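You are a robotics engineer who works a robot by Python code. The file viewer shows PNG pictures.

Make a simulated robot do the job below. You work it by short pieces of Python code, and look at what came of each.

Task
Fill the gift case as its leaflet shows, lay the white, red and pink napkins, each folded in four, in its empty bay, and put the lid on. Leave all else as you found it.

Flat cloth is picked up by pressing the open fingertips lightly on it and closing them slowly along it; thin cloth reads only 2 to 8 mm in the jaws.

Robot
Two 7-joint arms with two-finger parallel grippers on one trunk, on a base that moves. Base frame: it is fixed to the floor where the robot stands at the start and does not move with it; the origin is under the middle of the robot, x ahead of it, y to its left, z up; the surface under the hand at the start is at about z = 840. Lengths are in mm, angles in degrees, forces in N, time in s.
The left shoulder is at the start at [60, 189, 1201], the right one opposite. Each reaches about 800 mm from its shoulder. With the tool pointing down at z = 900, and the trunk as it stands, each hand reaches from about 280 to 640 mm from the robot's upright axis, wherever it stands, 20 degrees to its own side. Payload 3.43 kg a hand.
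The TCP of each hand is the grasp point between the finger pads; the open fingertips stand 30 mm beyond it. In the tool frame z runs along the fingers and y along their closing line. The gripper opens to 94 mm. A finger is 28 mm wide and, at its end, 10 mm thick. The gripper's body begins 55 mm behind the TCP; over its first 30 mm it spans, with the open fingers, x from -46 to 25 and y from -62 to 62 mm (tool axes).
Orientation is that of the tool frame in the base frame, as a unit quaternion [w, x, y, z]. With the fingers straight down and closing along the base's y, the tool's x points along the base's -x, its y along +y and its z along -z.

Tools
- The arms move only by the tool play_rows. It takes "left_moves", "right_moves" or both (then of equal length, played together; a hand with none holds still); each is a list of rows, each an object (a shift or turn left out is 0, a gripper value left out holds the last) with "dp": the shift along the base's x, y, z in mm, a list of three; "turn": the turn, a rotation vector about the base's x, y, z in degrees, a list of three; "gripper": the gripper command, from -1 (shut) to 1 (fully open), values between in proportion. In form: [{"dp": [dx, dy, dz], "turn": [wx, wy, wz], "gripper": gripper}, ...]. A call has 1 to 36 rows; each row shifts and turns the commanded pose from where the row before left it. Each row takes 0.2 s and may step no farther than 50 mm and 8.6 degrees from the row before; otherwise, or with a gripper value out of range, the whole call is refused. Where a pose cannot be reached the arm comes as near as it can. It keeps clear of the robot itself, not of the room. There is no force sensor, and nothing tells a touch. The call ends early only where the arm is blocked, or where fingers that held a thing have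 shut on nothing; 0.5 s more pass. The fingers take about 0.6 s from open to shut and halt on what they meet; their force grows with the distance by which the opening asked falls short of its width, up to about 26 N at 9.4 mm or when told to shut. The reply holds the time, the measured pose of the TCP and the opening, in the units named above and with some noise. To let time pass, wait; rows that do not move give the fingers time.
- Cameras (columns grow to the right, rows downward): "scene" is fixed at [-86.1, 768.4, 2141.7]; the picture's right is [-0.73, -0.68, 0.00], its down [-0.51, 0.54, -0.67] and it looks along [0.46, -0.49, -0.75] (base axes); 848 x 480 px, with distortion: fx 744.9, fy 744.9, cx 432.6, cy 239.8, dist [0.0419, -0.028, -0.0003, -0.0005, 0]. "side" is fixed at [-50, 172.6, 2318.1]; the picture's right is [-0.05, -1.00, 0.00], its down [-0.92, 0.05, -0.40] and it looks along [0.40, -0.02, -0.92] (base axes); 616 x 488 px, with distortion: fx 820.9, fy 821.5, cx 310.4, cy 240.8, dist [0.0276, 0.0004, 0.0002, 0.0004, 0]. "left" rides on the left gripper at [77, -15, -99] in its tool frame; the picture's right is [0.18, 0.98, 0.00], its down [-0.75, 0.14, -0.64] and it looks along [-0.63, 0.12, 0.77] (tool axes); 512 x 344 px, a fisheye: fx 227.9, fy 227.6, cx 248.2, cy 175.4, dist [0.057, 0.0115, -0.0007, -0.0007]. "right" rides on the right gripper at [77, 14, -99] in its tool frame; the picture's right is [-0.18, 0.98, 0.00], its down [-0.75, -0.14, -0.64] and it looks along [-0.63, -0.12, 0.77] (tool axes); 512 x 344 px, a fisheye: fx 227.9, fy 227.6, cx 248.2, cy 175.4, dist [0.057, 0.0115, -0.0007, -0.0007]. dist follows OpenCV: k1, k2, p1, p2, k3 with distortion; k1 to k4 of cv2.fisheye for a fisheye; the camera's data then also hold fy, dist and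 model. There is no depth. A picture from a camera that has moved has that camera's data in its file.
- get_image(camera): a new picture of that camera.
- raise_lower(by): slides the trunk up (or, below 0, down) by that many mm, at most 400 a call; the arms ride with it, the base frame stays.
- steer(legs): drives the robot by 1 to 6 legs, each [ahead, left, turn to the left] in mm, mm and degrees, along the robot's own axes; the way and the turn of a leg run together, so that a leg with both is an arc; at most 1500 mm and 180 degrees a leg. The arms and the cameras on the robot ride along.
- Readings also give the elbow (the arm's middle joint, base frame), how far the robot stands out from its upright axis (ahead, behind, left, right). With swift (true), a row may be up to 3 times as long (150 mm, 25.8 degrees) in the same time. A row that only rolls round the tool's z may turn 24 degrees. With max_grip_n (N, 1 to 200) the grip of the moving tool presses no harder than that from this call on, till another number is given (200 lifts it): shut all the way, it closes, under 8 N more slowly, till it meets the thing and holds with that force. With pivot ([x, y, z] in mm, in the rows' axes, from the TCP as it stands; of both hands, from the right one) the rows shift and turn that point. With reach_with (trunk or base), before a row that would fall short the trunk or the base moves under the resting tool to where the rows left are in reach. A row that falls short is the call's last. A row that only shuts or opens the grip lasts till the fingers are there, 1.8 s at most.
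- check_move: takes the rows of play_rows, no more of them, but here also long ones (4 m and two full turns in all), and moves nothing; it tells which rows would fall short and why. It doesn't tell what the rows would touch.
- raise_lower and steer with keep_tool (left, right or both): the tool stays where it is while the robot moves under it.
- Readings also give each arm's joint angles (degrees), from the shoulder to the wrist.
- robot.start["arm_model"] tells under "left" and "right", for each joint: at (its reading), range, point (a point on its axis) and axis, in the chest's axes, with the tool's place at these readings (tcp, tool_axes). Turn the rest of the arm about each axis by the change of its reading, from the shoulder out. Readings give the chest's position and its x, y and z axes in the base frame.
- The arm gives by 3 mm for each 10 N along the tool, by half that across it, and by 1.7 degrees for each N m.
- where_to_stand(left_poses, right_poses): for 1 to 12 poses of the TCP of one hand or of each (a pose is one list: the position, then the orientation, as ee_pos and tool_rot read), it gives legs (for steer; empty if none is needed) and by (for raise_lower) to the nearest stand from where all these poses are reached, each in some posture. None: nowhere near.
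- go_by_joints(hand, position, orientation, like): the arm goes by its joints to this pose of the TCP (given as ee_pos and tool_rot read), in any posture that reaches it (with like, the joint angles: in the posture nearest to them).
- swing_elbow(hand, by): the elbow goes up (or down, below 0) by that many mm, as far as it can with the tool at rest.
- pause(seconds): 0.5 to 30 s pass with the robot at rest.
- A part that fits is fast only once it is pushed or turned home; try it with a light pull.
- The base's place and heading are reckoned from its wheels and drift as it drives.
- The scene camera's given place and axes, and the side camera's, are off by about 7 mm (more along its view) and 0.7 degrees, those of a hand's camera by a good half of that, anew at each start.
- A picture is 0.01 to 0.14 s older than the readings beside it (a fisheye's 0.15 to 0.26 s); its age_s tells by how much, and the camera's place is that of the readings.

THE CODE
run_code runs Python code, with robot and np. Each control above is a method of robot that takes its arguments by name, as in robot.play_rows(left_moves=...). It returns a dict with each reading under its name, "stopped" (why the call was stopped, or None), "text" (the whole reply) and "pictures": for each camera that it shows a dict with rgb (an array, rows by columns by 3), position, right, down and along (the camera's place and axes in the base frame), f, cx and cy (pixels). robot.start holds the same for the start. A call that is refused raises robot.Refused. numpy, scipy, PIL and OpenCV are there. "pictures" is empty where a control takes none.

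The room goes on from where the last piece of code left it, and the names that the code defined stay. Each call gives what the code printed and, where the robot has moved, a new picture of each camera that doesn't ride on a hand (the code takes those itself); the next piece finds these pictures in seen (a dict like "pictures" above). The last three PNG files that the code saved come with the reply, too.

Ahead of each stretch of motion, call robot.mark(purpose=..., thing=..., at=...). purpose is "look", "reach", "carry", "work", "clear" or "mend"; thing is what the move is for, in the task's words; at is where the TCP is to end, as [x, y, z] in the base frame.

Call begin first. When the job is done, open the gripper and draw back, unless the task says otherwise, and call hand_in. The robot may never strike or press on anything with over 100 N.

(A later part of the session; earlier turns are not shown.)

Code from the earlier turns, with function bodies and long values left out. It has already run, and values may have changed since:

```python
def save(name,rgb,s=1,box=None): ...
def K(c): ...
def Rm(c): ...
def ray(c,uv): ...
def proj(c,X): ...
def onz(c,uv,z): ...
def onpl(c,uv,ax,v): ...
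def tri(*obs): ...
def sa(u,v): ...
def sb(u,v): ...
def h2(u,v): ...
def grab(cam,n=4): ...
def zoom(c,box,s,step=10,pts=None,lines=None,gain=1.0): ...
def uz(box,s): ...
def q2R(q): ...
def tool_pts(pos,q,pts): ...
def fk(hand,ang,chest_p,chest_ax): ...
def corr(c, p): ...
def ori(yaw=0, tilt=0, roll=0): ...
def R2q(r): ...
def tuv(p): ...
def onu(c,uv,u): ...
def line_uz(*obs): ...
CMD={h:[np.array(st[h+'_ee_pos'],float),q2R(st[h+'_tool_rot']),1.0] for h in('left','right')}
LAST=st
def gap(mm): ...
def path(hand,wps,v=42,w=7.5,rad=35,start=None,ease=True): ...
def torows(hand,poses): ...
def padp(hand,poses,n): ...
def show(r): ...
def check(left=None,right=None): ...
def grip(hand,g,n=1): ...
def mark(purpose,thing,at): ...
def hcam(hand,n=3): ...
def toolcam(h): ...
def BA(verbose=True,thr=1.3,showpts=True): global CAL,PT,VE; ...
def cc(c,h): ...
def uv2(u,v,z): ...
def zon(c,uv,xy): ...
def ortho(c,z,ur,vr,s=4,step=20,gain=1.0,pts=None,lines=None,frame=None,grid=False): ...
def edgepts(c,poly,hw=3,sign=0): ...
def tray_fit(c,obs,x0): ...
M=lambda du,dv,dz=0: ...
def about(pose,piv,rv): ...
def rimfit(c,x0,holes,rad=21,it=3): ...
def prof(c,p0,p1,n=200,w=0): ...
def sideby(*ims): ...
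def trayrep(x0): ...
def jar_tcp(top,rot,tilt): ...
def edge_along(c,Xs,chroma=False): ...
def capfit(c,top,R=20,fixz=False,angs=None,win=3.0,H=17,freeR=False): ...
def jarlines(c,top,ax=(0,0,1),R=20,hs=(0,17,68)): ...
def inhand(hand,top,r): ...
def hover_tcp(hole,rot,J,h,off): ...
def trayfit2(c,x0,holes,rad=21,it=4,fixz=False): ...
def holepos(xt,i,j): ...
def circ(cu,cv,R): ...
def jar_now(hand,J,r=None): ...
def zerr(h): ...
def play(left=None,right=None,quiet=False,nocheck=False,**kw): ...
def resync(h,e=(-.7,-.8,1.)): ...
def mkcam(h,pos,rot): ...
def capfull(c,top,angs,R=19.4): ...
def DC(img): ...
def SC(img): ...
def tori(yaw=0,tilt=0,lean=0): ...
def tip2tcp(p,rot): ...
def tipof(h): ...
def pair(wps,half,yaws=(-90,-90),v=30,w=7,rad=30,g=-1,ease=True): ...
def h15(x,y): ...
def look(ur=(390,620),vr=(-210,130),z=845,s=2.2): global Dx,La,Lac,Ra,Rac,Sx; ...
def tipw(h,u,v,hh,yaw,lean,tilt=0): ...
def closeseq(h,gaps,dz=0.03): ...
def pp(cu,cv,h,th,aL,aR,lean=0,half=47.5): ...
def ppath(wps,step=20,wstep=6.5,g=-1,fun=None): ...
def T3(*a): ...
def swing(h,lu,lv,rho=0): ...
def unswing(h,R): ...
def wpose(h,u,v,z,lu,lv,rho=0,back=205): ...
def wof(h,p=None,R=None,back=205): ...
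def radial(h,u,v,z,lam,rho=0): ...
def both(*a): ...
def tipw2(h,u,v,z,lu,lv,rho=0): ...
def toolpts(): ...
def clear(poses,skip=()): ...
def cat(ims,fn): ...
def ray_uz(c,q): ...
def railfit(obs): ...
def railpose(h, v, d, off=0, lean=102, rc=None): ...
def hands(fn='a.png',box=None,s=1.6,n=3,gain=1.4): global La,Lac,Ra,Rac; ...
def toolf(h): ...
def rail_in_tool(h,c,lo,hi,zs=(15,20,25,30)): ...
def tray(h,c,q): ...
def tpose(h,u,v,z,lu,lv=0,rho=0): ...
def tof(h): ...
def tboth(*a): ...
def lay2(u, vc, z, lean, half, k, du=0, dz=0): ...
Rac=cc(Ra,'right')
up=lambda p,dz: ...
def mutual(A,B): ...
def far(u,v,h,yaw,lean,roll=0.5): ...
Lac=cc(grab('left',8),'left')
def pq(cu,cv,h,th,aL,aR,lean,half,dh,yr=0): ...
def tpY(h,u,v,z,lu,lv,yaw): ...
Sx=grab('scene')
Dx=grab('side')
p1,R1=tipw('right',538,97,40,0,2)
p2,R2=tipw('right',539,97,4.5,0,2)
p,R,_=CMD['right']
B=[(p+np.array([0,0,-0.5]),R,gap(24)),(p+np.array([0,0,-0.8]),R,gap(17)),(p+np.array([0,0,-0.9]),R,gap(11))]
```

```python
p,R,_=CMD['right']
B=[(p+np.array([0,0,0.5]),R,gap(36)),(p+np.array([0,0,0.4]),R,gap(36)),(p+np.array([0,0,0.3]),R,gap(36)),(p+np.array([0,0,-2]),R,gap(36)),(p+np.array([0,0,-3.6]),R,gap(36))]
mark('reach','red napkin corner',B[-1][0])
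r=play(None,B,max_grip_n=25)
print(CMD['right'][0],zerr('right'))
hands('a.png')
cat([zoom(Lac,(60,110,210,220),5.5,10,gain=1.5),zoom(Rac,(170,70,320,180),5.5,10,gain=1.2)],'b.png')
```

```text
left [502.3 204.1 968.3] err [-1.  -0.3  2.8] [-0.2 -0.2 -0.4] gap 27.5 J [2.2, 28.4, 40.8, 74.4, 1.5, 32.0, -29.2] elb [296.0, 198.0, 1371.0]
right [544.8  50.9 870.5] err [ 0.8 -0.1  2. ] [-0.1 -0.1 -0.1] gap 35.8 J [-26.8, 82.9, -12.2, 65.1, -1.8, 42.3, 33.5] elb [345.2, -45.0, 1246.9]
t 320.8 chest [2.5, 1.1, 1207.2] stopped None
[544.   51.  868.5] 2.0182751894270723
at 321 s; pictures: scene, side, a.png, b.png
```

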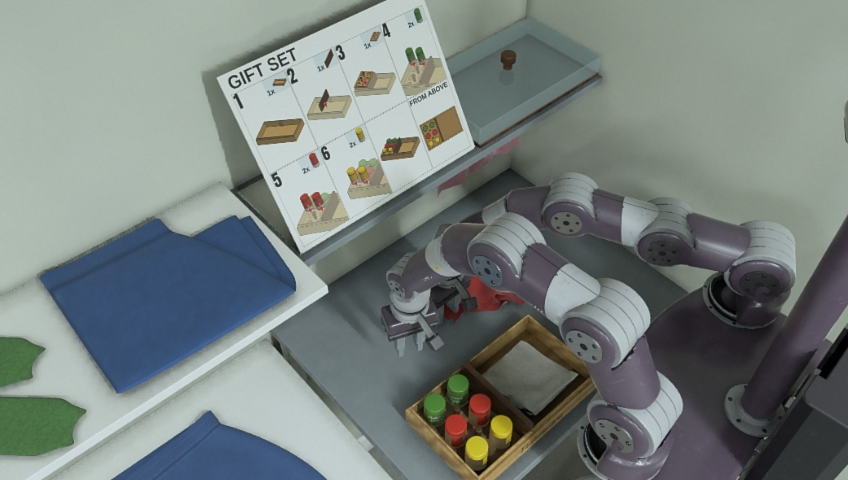

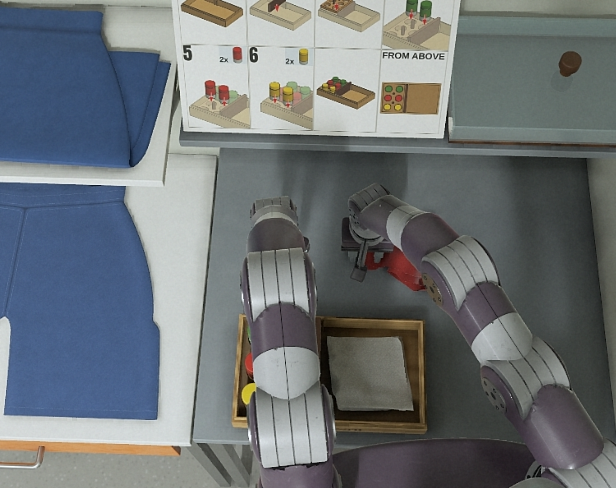

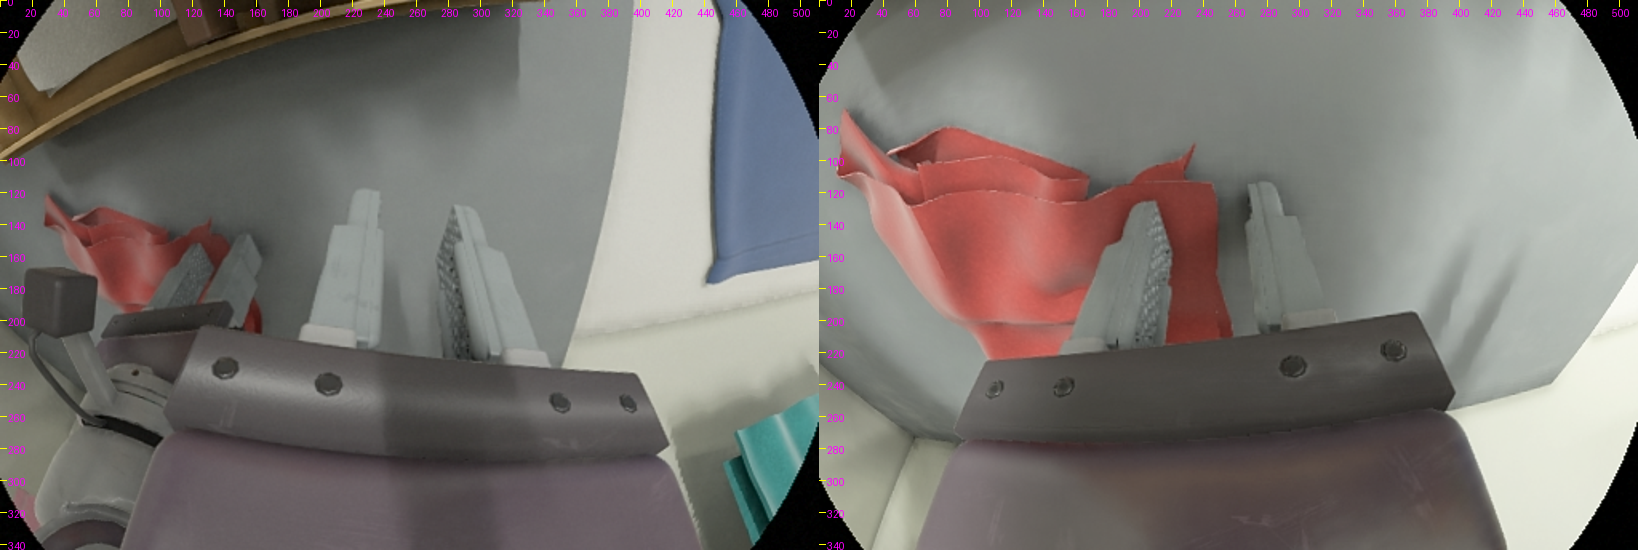

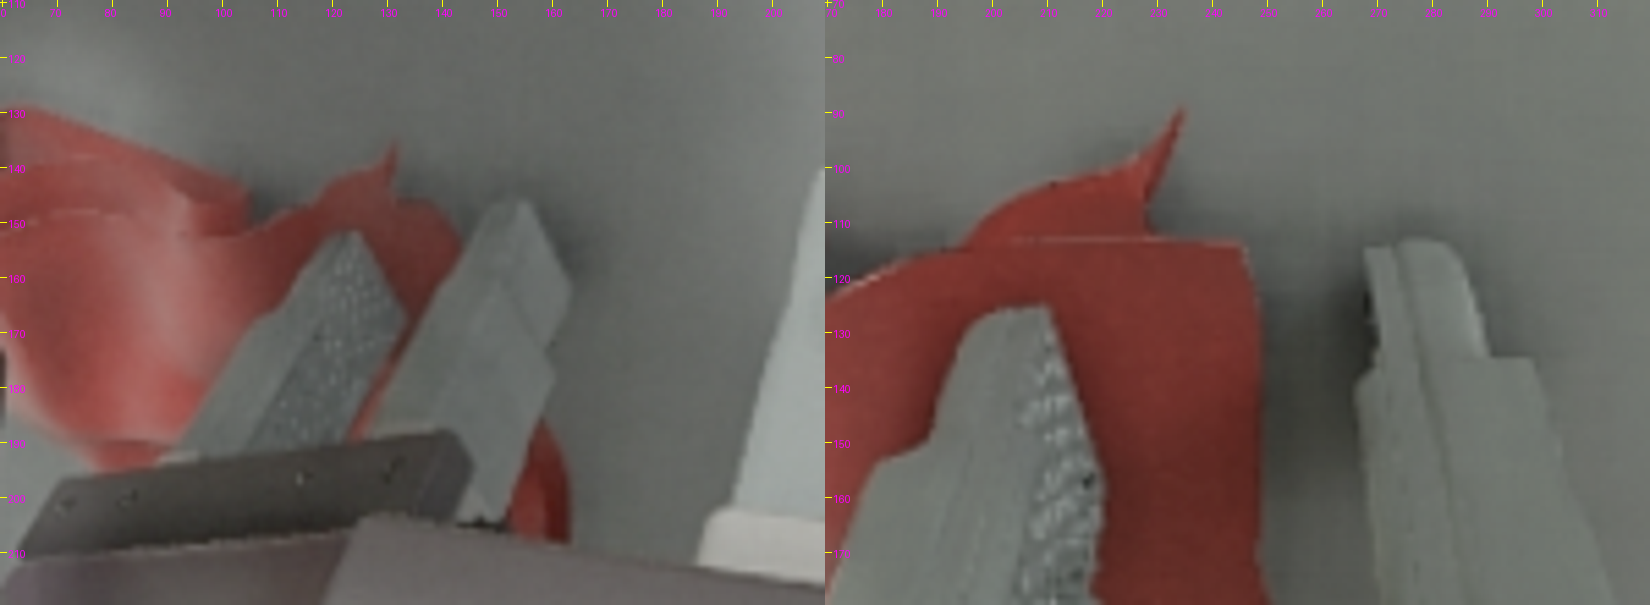

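```python
def press(h,base,target,first=2.0,maxn=4):
    d=first
    for i in range(maxn):
        p,R,g=CMD[h]; row=[(p+np.array([0,0,-d]),R,g)]
        play(row if h=='left' else None,row if h=='right' else None,quiet=True,max_grip_n=25)
        e=zerr(h)-base; print(h,'cmd',round(CMD[h][0][2],1),'rep',round(LAST[h+'_ee_pos'][2],1),'over',round(e,2))
        if e>=target-0.35: break
        d=(target-e)*1.15 if e>0.45 else 1.8
press('right',1.9,1.3,2.2)
hands('a.png')
cat([zoom(Lac,(60,110,210,220),5.5,10,gain=1.5),zoom(Rac,(170,70,320,180),5.5,10,gain=1.2)],'b.png')
```

```text
right cmd 866.3 rep 870.2 over 2.02
at 321 s; pictures: scene, side, a.png, b.png
```

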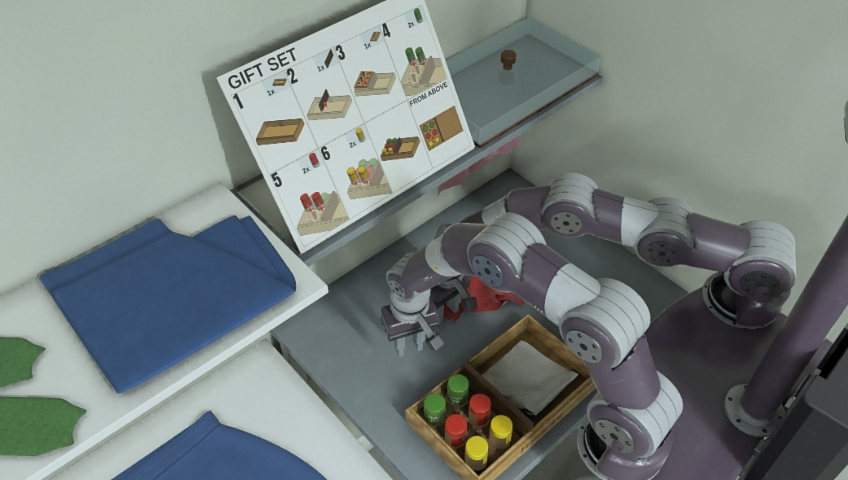

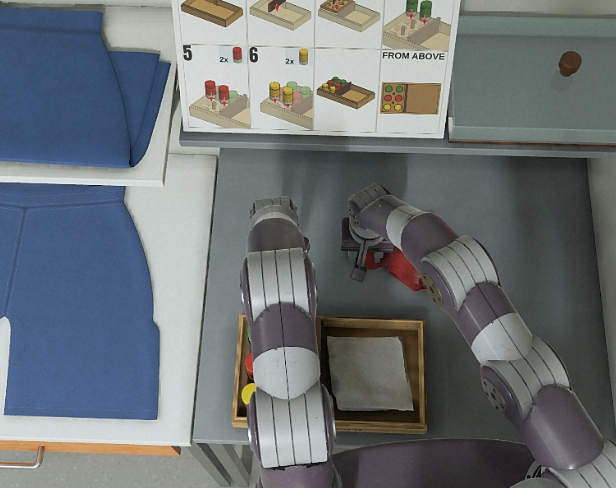

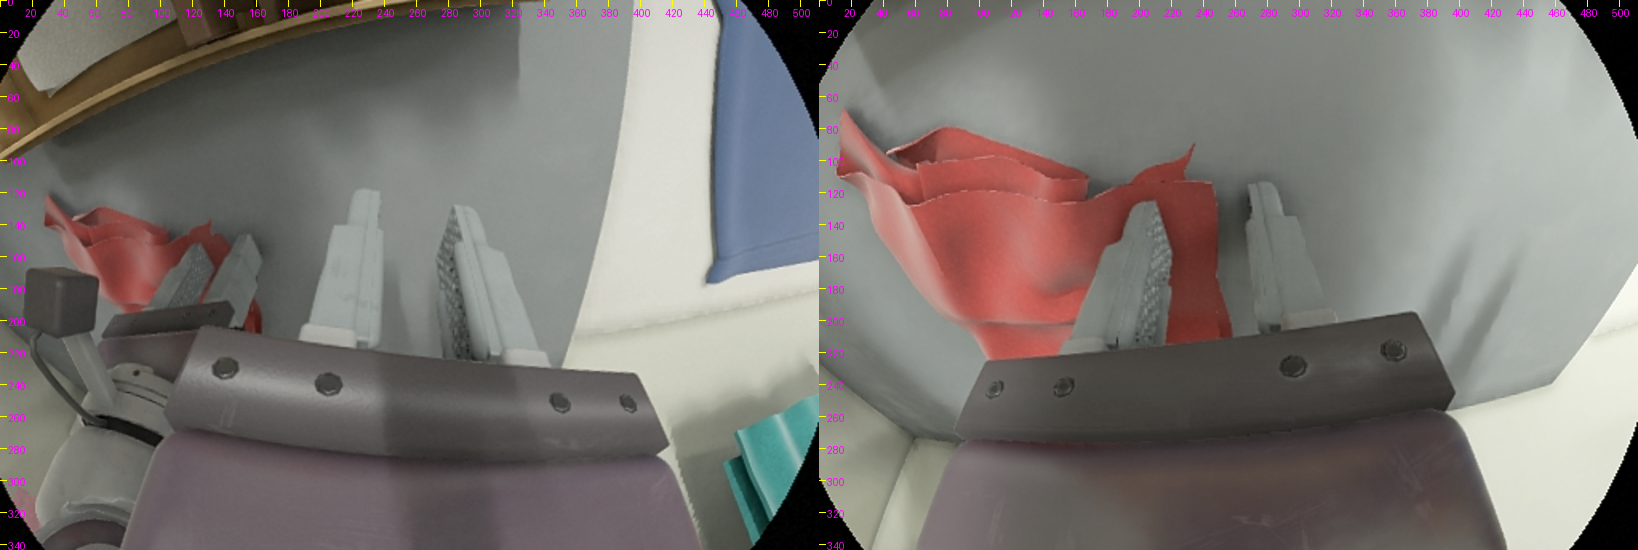

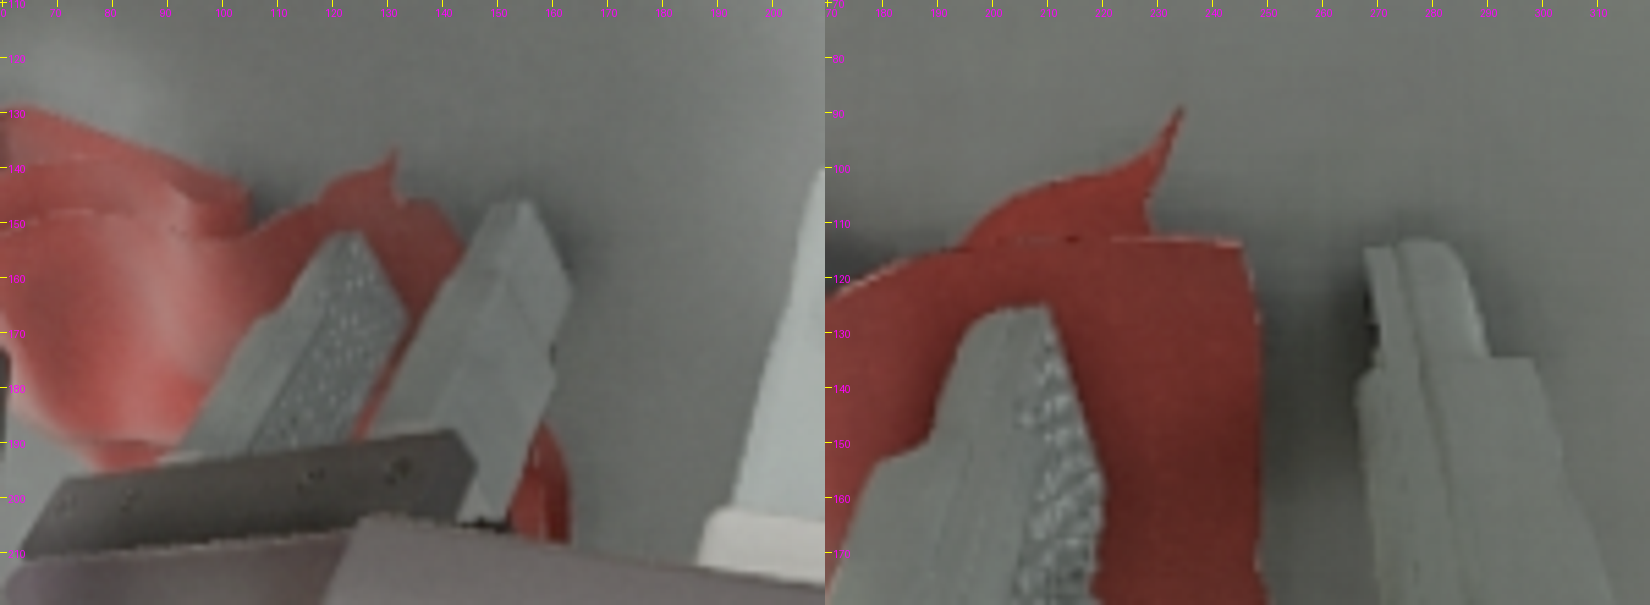

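```python
p,R,_=CMD['right']
B=[(p+np.array([0,0,0.7]),R,gap(29)),(p+np.array([0,0,0.72]),R,gap(22)),(p+np.array([0,0,0.74]),R,gap(15))]
r=play(None,B,max_grip_n=25)
hands('a.png')
cat([zoom(Lac,(60,110,210,220),5.5,10,gain=1.5),zoom(Rac,(170,70,320,180),5.5,10,gain=1.2)],'b.png')
```

```text
left [502.4 204.2 968.3] err [-0.9 -0.2  2.8] [-0.2 -0.3 -0.4] gap 27.5 J [2.2, 28.4, 40.8, 74.4, 1.5, 32.0, -29.2] elb [296.0, 198.0, 1371.0]
right [544.8  51.1 870.3] err [0.8 0.1 3.3] [-0.3 -0.1 -0.1] gap 15.0 J [-26.8, 83.0, -12.1, 65.0, -2.0, 42.4, 33.7] elb [344.9, -45.2, 1247.2]
t 322.5 chest [2.5, 1.2, 1207.2] stopped None
at 323 s; pictures: scene, side, a.png, b.png
```

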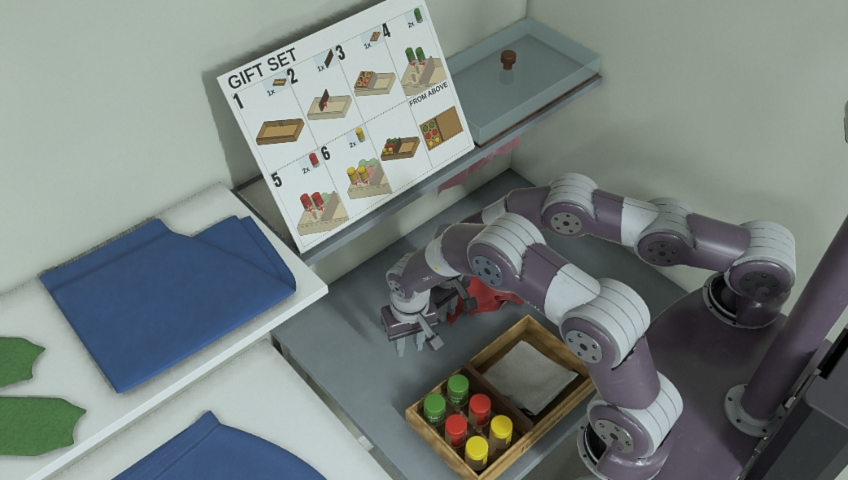

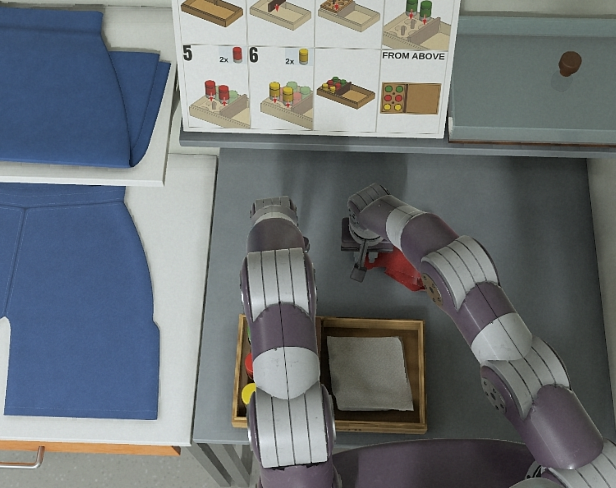

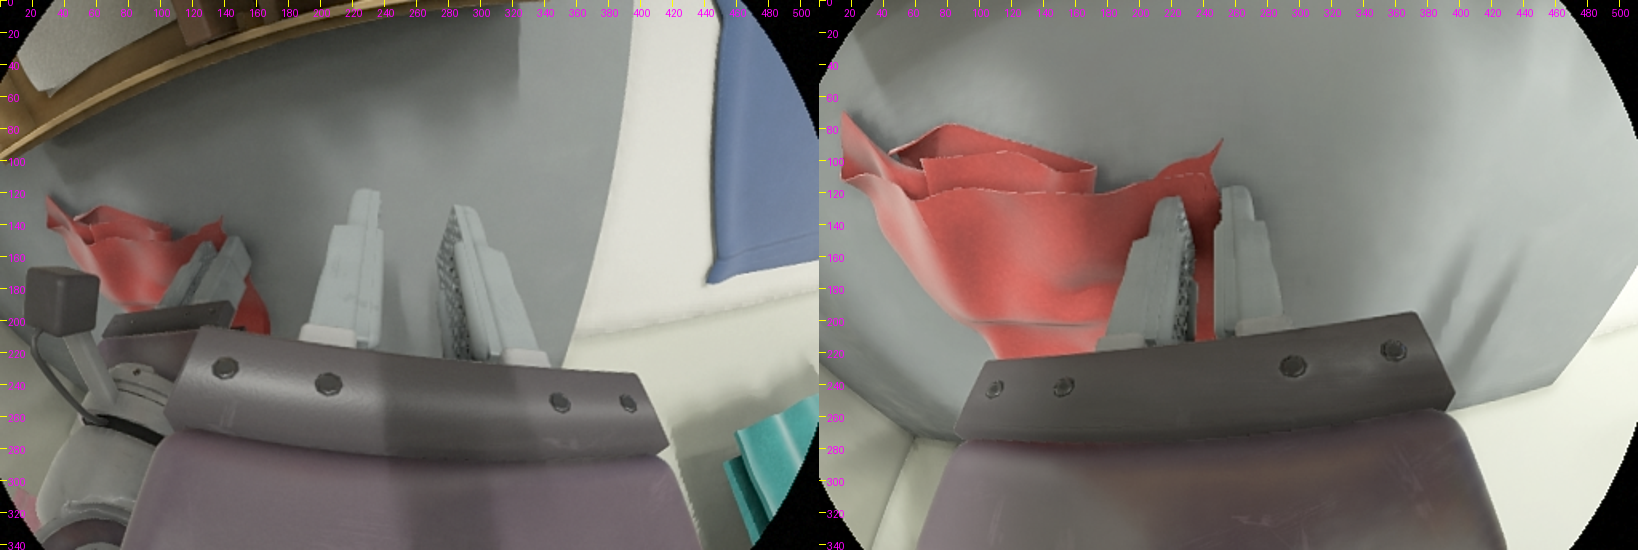

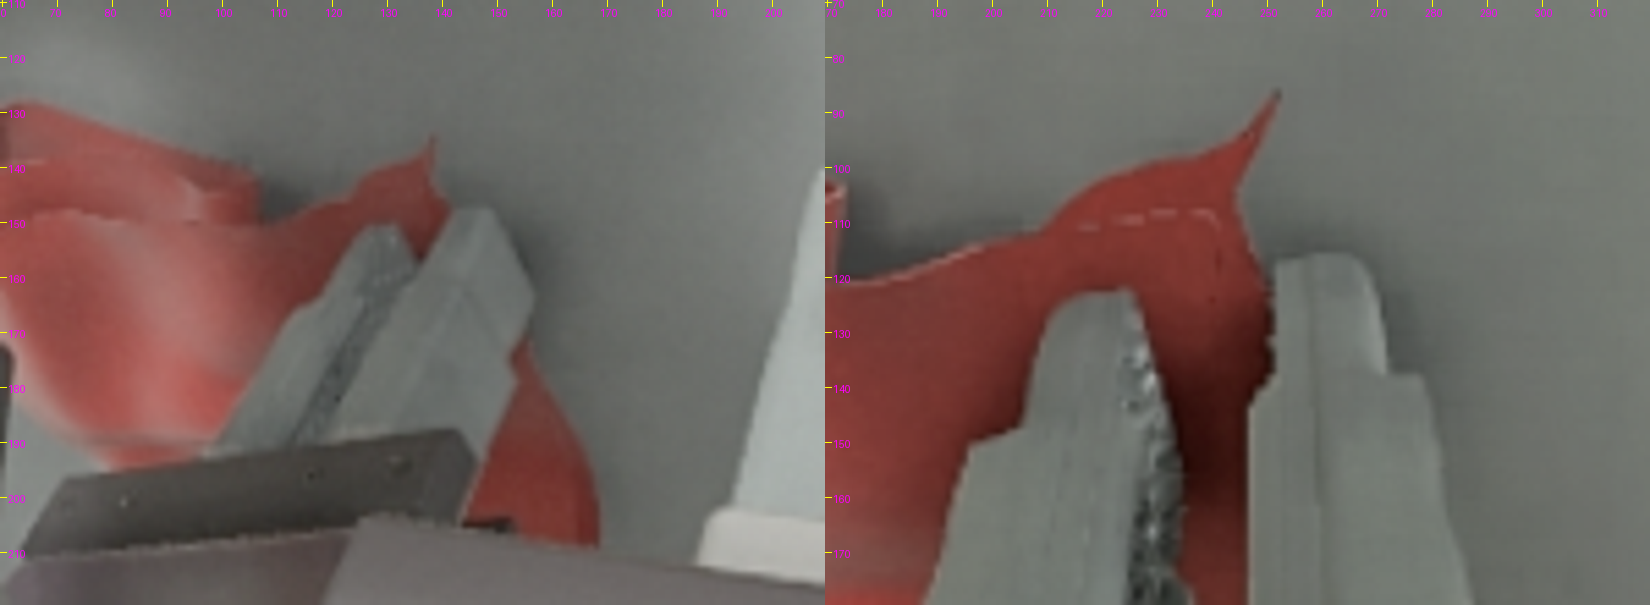

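```python
Ra=grab('right',8); La=grab('left',8); Rac=cc(Ra,'right'); Lac=cc(La,'left')
def enh(c,box,s,lo=20,hi=150):
    a=c['rgb'].astype(float); a=np.clip((a-lo)/(hi-lo),0,1)*255
    return zoom(a.astype('uint8'),box,s,10)
cat([enh(Lac,(105,125,175,205),10,20,150),enh(Rac,(200,90,280,170),10,20,150)],'b.png')
```

```text
at 323 s; pictures: b.png
```

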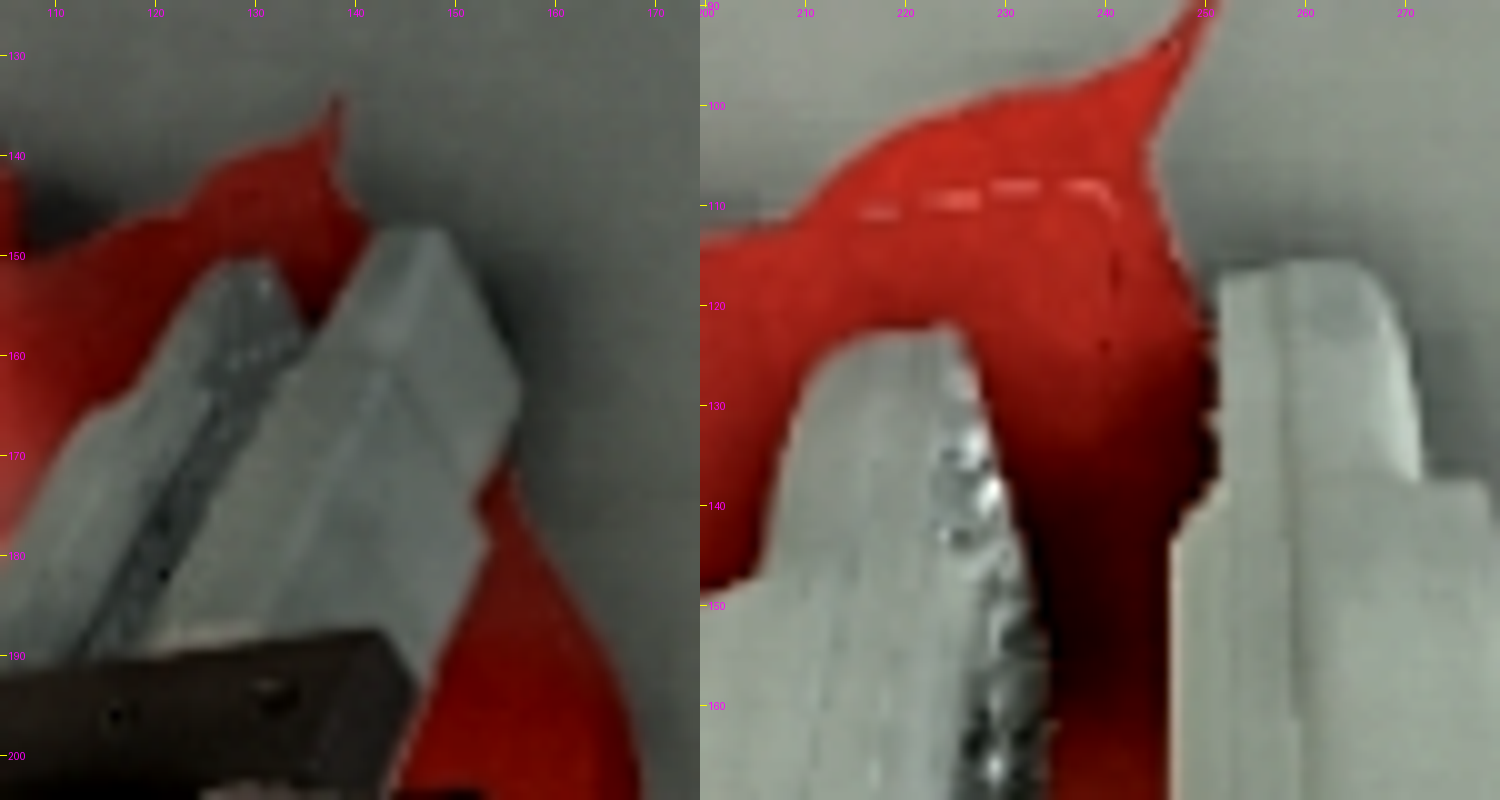

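```python
p,R,_=CMD['right']
B=[(p+np.array([0,0,0.3]),R,gap(8)),(p+np.array([0,0,0.5]),R,-1),(p+np.array([0,0,0.5]),R,-1)]
r=play(None,B,max_grip_n=25)
g0=LAST['right_finger_gap']
p,R,_=CMD['right']
mark('work','red napkin corner',p+M(0,-12,35))
B=path('right',[(p+M(0,-12,35),R,-1)],v=14)
r=play(None,B)
hands('a.png')
cat([zoom(Lac,(40,110,190,220),5.5,10,gain=1.5),zoom(Rac,(170,60,320,170),5.5,10,gain=1.2)],'b.png')
```

```text
left [502.3 204.  968.3] err [-1.  -0.4  2.8] [-0.2 -0.3 -0.4] gap 27.5 J [2.2, 28.5, 40.8, 74.4, 1.5, 32.0, -29.2] elb [296.0, 198.0, 1371.0]
right [544.9  51.  870.5] err [0.9 0.  3. ] [-0.1 -0.1 -0.1] gap 0.0 J [-26.8, 82.9, -12.1, 65.0, -1.8, 42.3, 33.5] elb [344.9, -45.2, 1247.2]
t 328.3 chest [2.3, 1.0, 1207.2] stopped None
left [502.5 204.1 968.3] err [-0.8 -0.3  2.8] [-0.2 -0.3 -0.4] gap 27.5 J [2.2, 28.4, 40.8, 74.4, 1.5, 32.0, -29.2] elb [296.0, 198.0, 1371.0]
right [544.   38.5 904.2] err [ 1.1 -0.5  1.7] [-0.  -0.2 -0.1] gap 0.0 J [-25.6, 76.4, -11.6, 71.3, -1.7, 41.9, 32.3] elb [341.8, -54.1, 1281.7]
t 329.5 chest [2.7, 1.0, 1207.2] stopped None
at 330 s; pictures: scene, side, a.png, b.png
```

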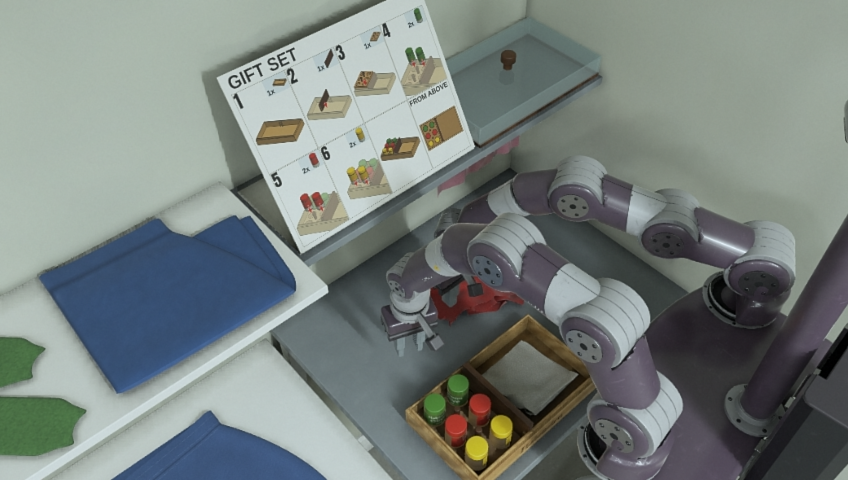

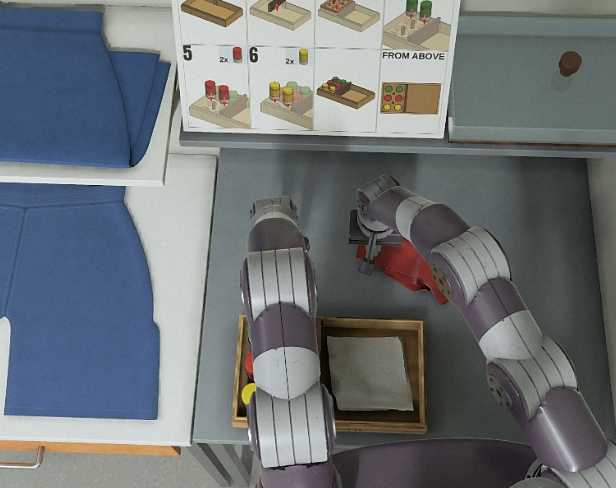

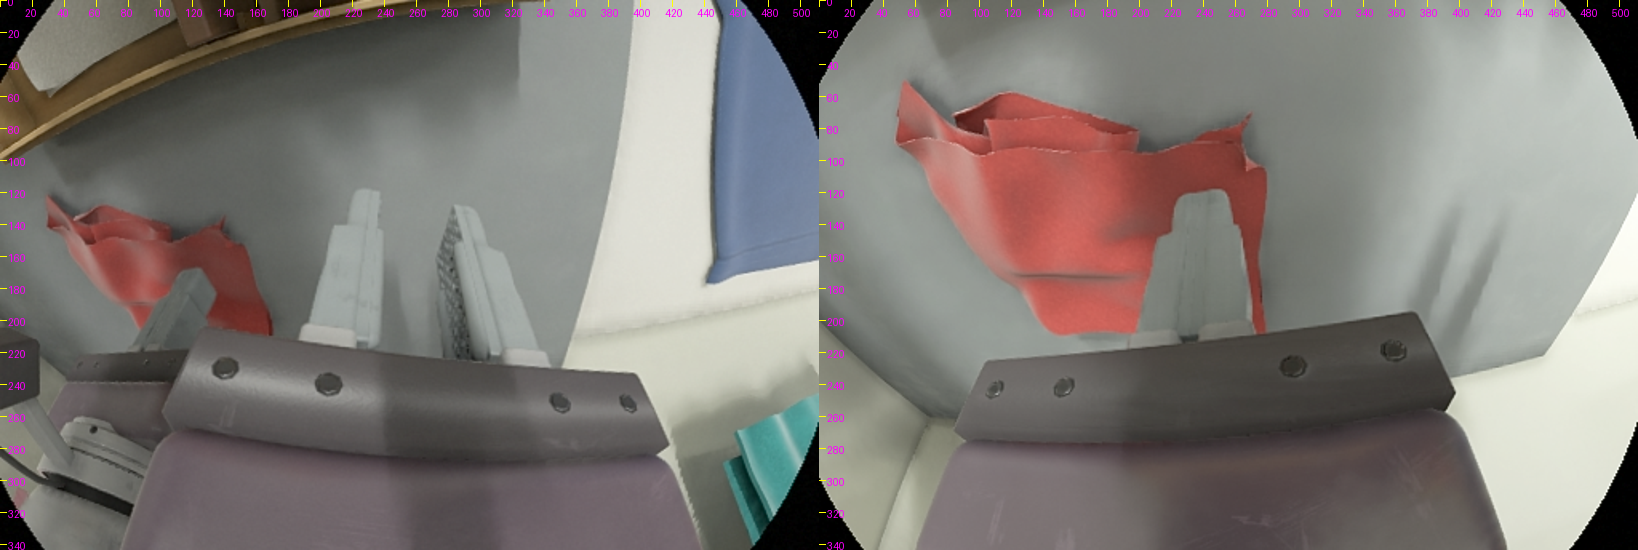

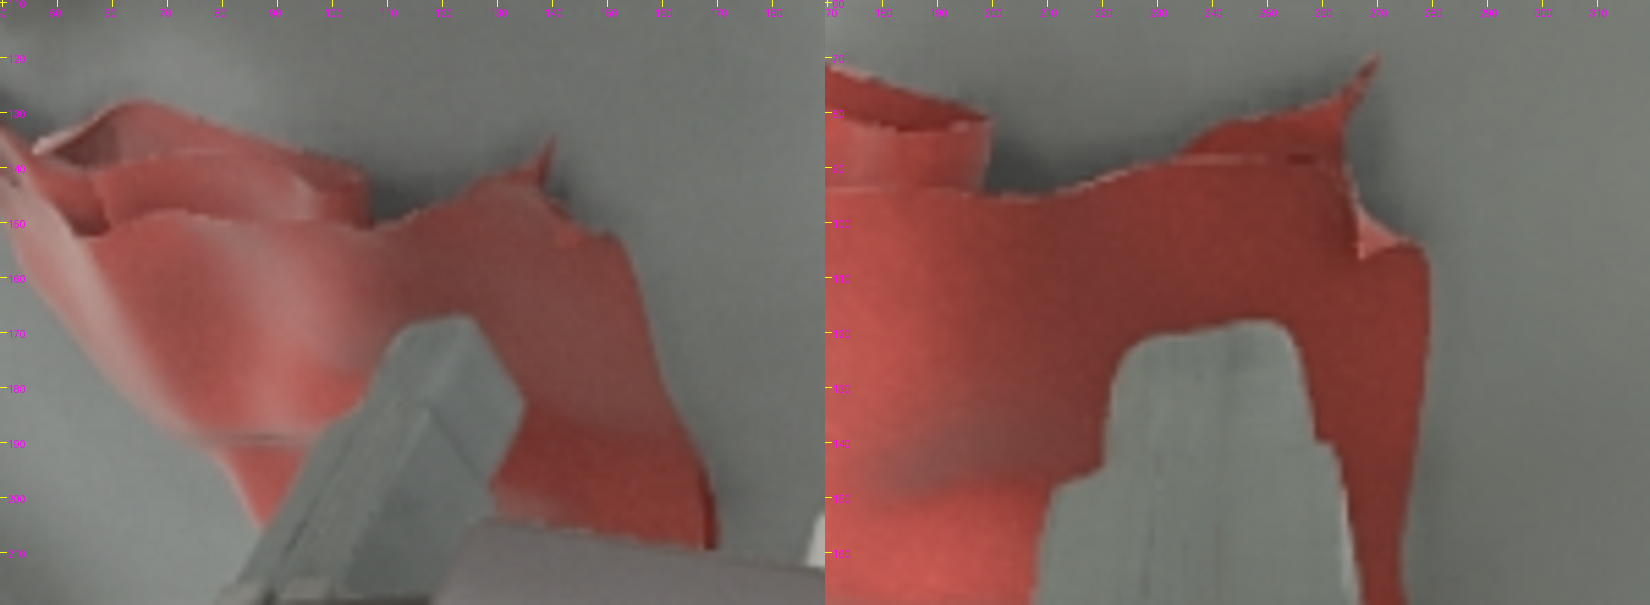

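```python
cat([ortho(Rac,844,(490,620),(30,150),6,10,gain=1.3),ortho(Lac,844,(490,620),(30,150),6,10,gain=1.6)],'b.png')
for nm,obs in dict(ear=[(Lac,(143,154)),(Rac,(267,106.5))],B=[(Lac,(140,134.5)),(Rac,(270,70))],c1=[(Lac,(151,152)),(Rac,(278.5,104))],c2=[(Lac,(136,143)),(Rac,(263,88))]).items():
    X,e=tri(*obs); print(nm,np.round(tuv(X),1),np.round(e,1))
```

```text
ear [532.5 108.2 854.2] [2.1 2.1]
B [508.3 114.3 849.4] [2.1 2.1]
c1 [534.6 116.8 849.5] [2.4 2.4]
c2 [516.9 107.3 854.4] [0.7 0.7]
at 330 s; pictures: b.png
```

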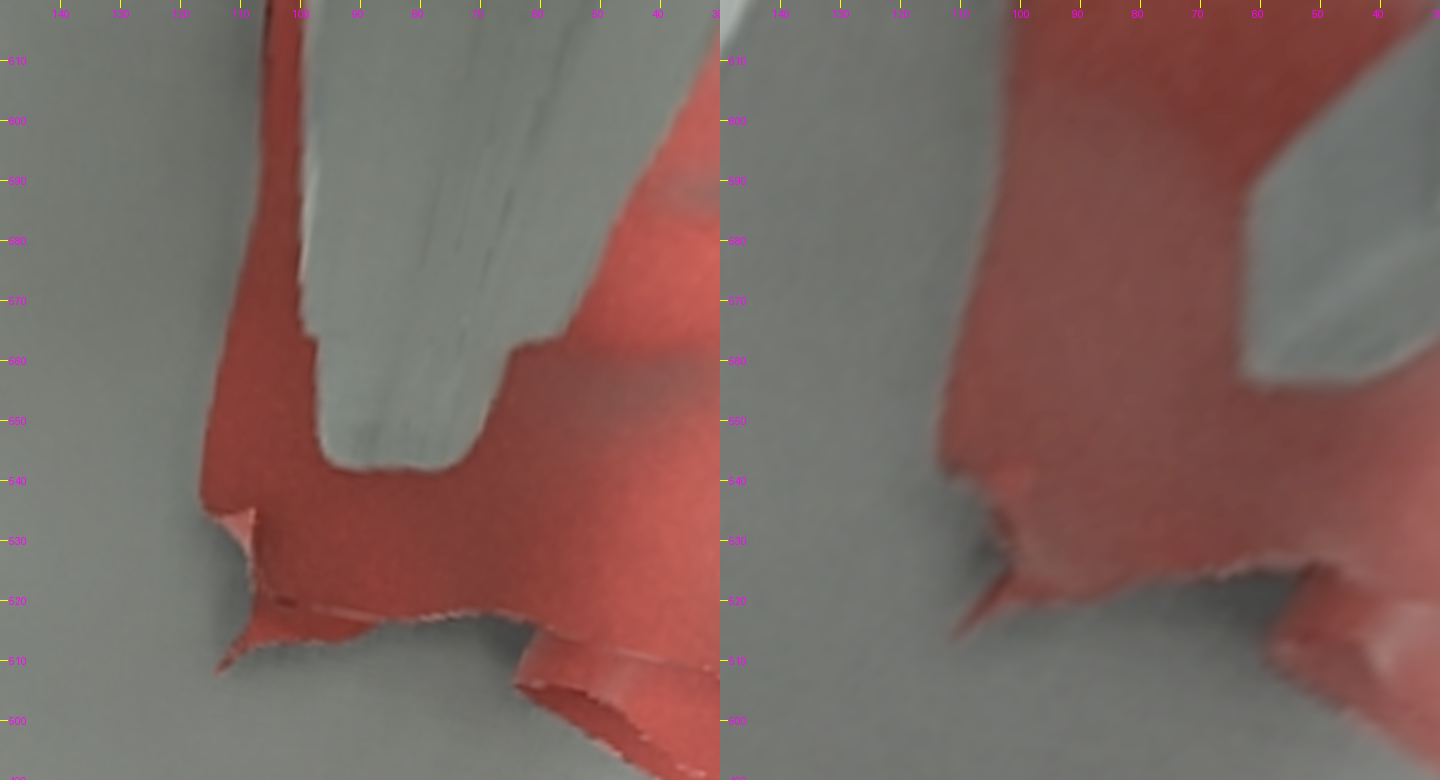

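```python
p1,R1=tpose('right',548,84.5,868,1,0,-90); p2,R2=tpose('right',548,84.5,837.5,1,0,-90)
B=[(p1,R1,gap(30)),(p1+M(0,0,-2),R1,gap(30))]+path('right',[(p2,R2,gap(30))],v=12,start=[p1+M(0,0,-2),R1,gap(30)])
print(len(B),check(None,B),clear(B),mutual([CMD['left']],B))
mark('reach','red napkin corner',p2)
r=play(None,B,max_grip_n=25)
hands('a.png')
cat([zoom(Lac,(60,110,210,220),5.5,10,gain=1.5),zoom(Rac,(170,70,320,180),5.5,10,gain=1.2)],'b.png')
```

```text
6 every row is in reach {'shelf': (84, 0), 'leaflet': (99, 0), 'wshelf': (286, 0), 'wall': (364, 5), 'case': (73, 5), 'jars': (93, 5), 'table': (0, 5)} [41, 42, 45, 51, 54, 55]
left [502.3 204.  968.3] err [-1.  -0.4  2.8] [-0.2 -0.3 -0.4] gap 27.5 J [2.2, 28.4, 40.8, 74.4, 1.5, 32.0, -29.2] elb [296.0, 198.0, 1371.0]
right [553.5  33.6 870.2] err [0.6 0.  2.7] [-0.2 -0.1 -0.1] gap 30.1 J [-24.6, 83.3, -11.5, 63.1, -1.1, 44.1, 30.8] elb [350.1, -56.1, 1243.2]
t 331.3 chest [2.5, 1.0, 1207.2] stopped None
at 331 s; pictures: scene, side, a.png, b.png
```

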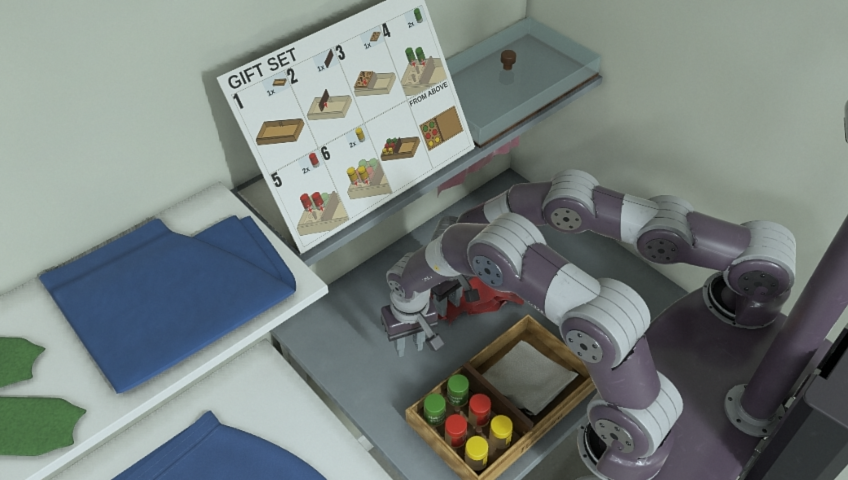

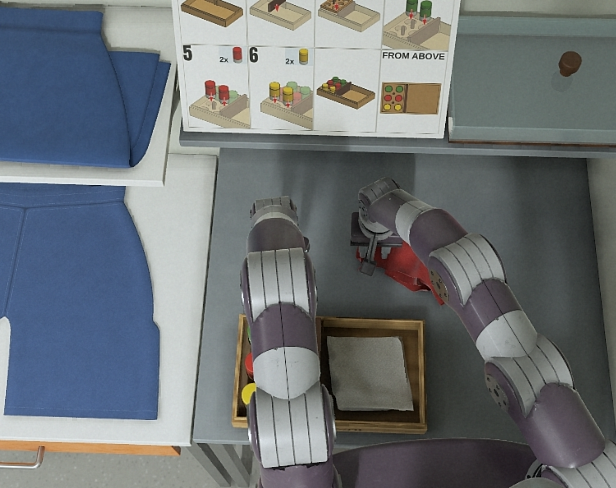

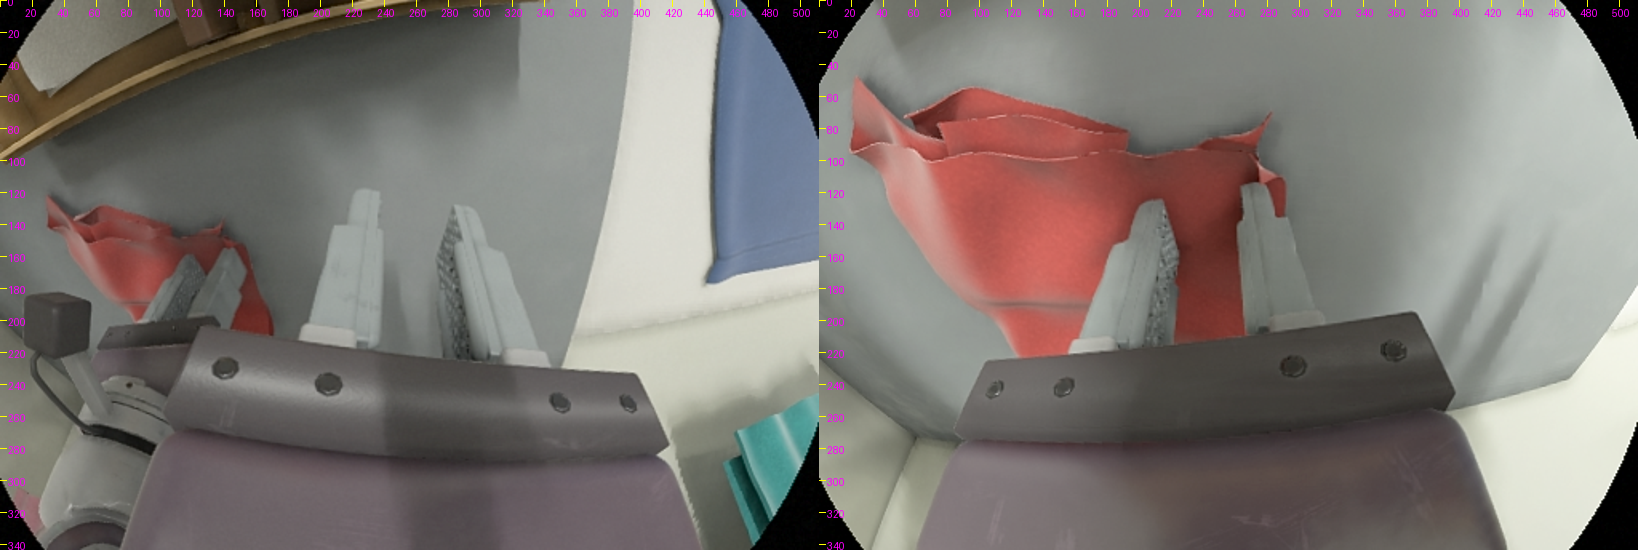

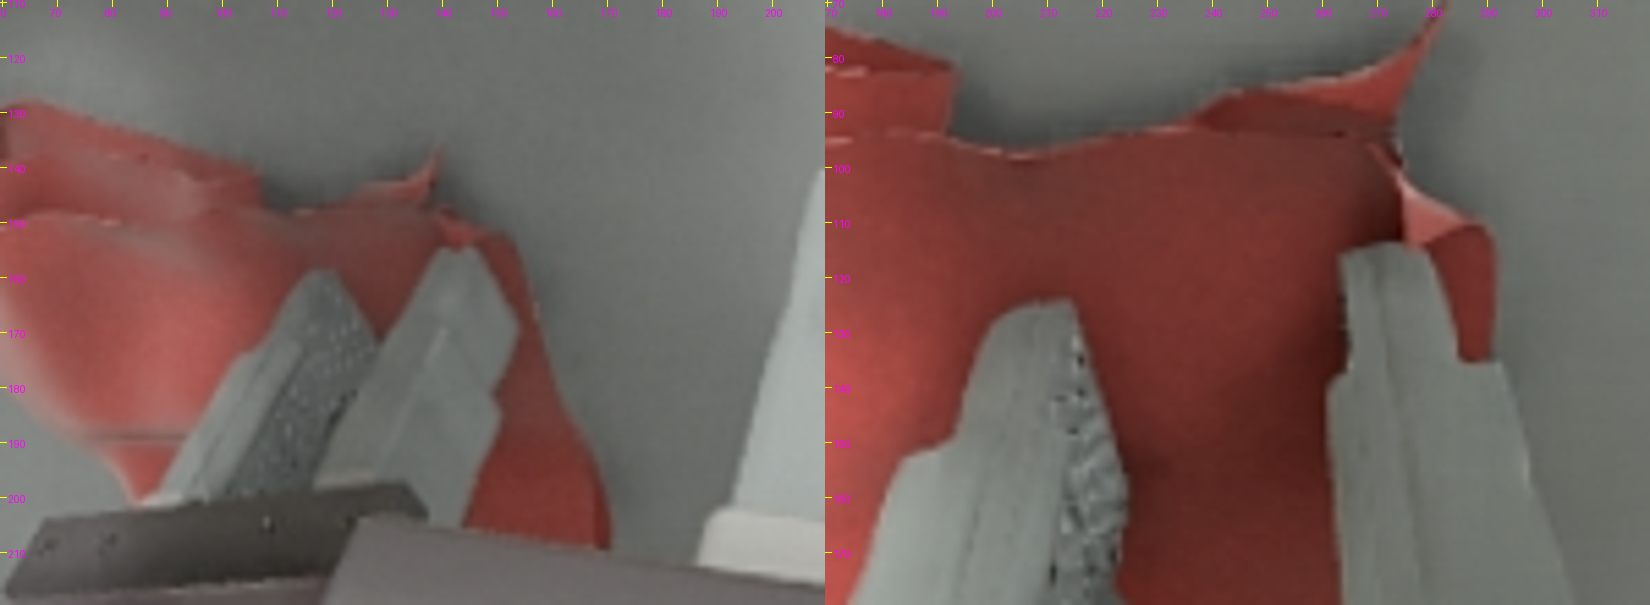

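```python
p,R,_=CMD['right']
B=[(p+np.array([0,0,-0.2]),R,gap(20)),(p+np.array([0,0,-0.25]),R,gap(10)),(p+np.array([0,0,-0.3]),R,-1),(p+np.array([0,0,-0.35]),R,-1),(p+np.array([0,0,-0.4]),R,-1)]
r=play(None,B,max_grip_n=25)
if LAST['right_finger_gap']>1:
    p,R,_=CMD['right']
    mark('work','red napkin corner',p+M(4,-14,38))
    B=path('right',[(p+M(4,-14,38),R,-1)],v=14)
    r=play(None,B)
hands('a.png')
cat([zoom(Lac,(40,110,190,220),5.5,10,gain=1.5),zoom(Rac,(170,60,320,170),5.5,10,gain=1.2)],'b.png')
```

```text
left [502.4 204.1 968.3] err [-0.9 -0.3  2.8] [-0.2 -0.3 -0.4] gap 27.5 J [2.2, 28.4, 40.8, 74.4, 1.5, 32.0, -29.2] elb [296.0, 198.0, 1371.0]
right [553.7  33.2 870.2] err [ 0.8 -0.4  3.1] [-0.1 -0.  -0.1] gap 2.1 J [-24.5, 83.3, -11.5, 63.0, -0.9, 44.2, 30.5] elb [350.8, -56.9, 1243.1]
t 337.4 chest [2.5, 1.1, 1207.2] stopped None
left [502.5 204.  968.3] err [-0.8 -0.4  2.8] [-0.2 -0.3 -0.4] gap 27.5 J [2.2, 28.4, 40.8, 74.4, 1.5, 32.0, -29.2] elb [296.0, 198.0, 1371.0]
right [556.4  19.  907. ] err [ 0.8 -0.3  1.9] [-0.1 -0.  -0.1] gap 1.9 J [-23.0, 77.0, -11.3, 68.4, -0.9, 44.8, 29.0] elb [349.1, -65.9, 1277.0]
t 338.7 chest [2.7, 1.0, 1207.2] stopped None
at 339 s; pictures: scene, side, a.png, b.png
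```

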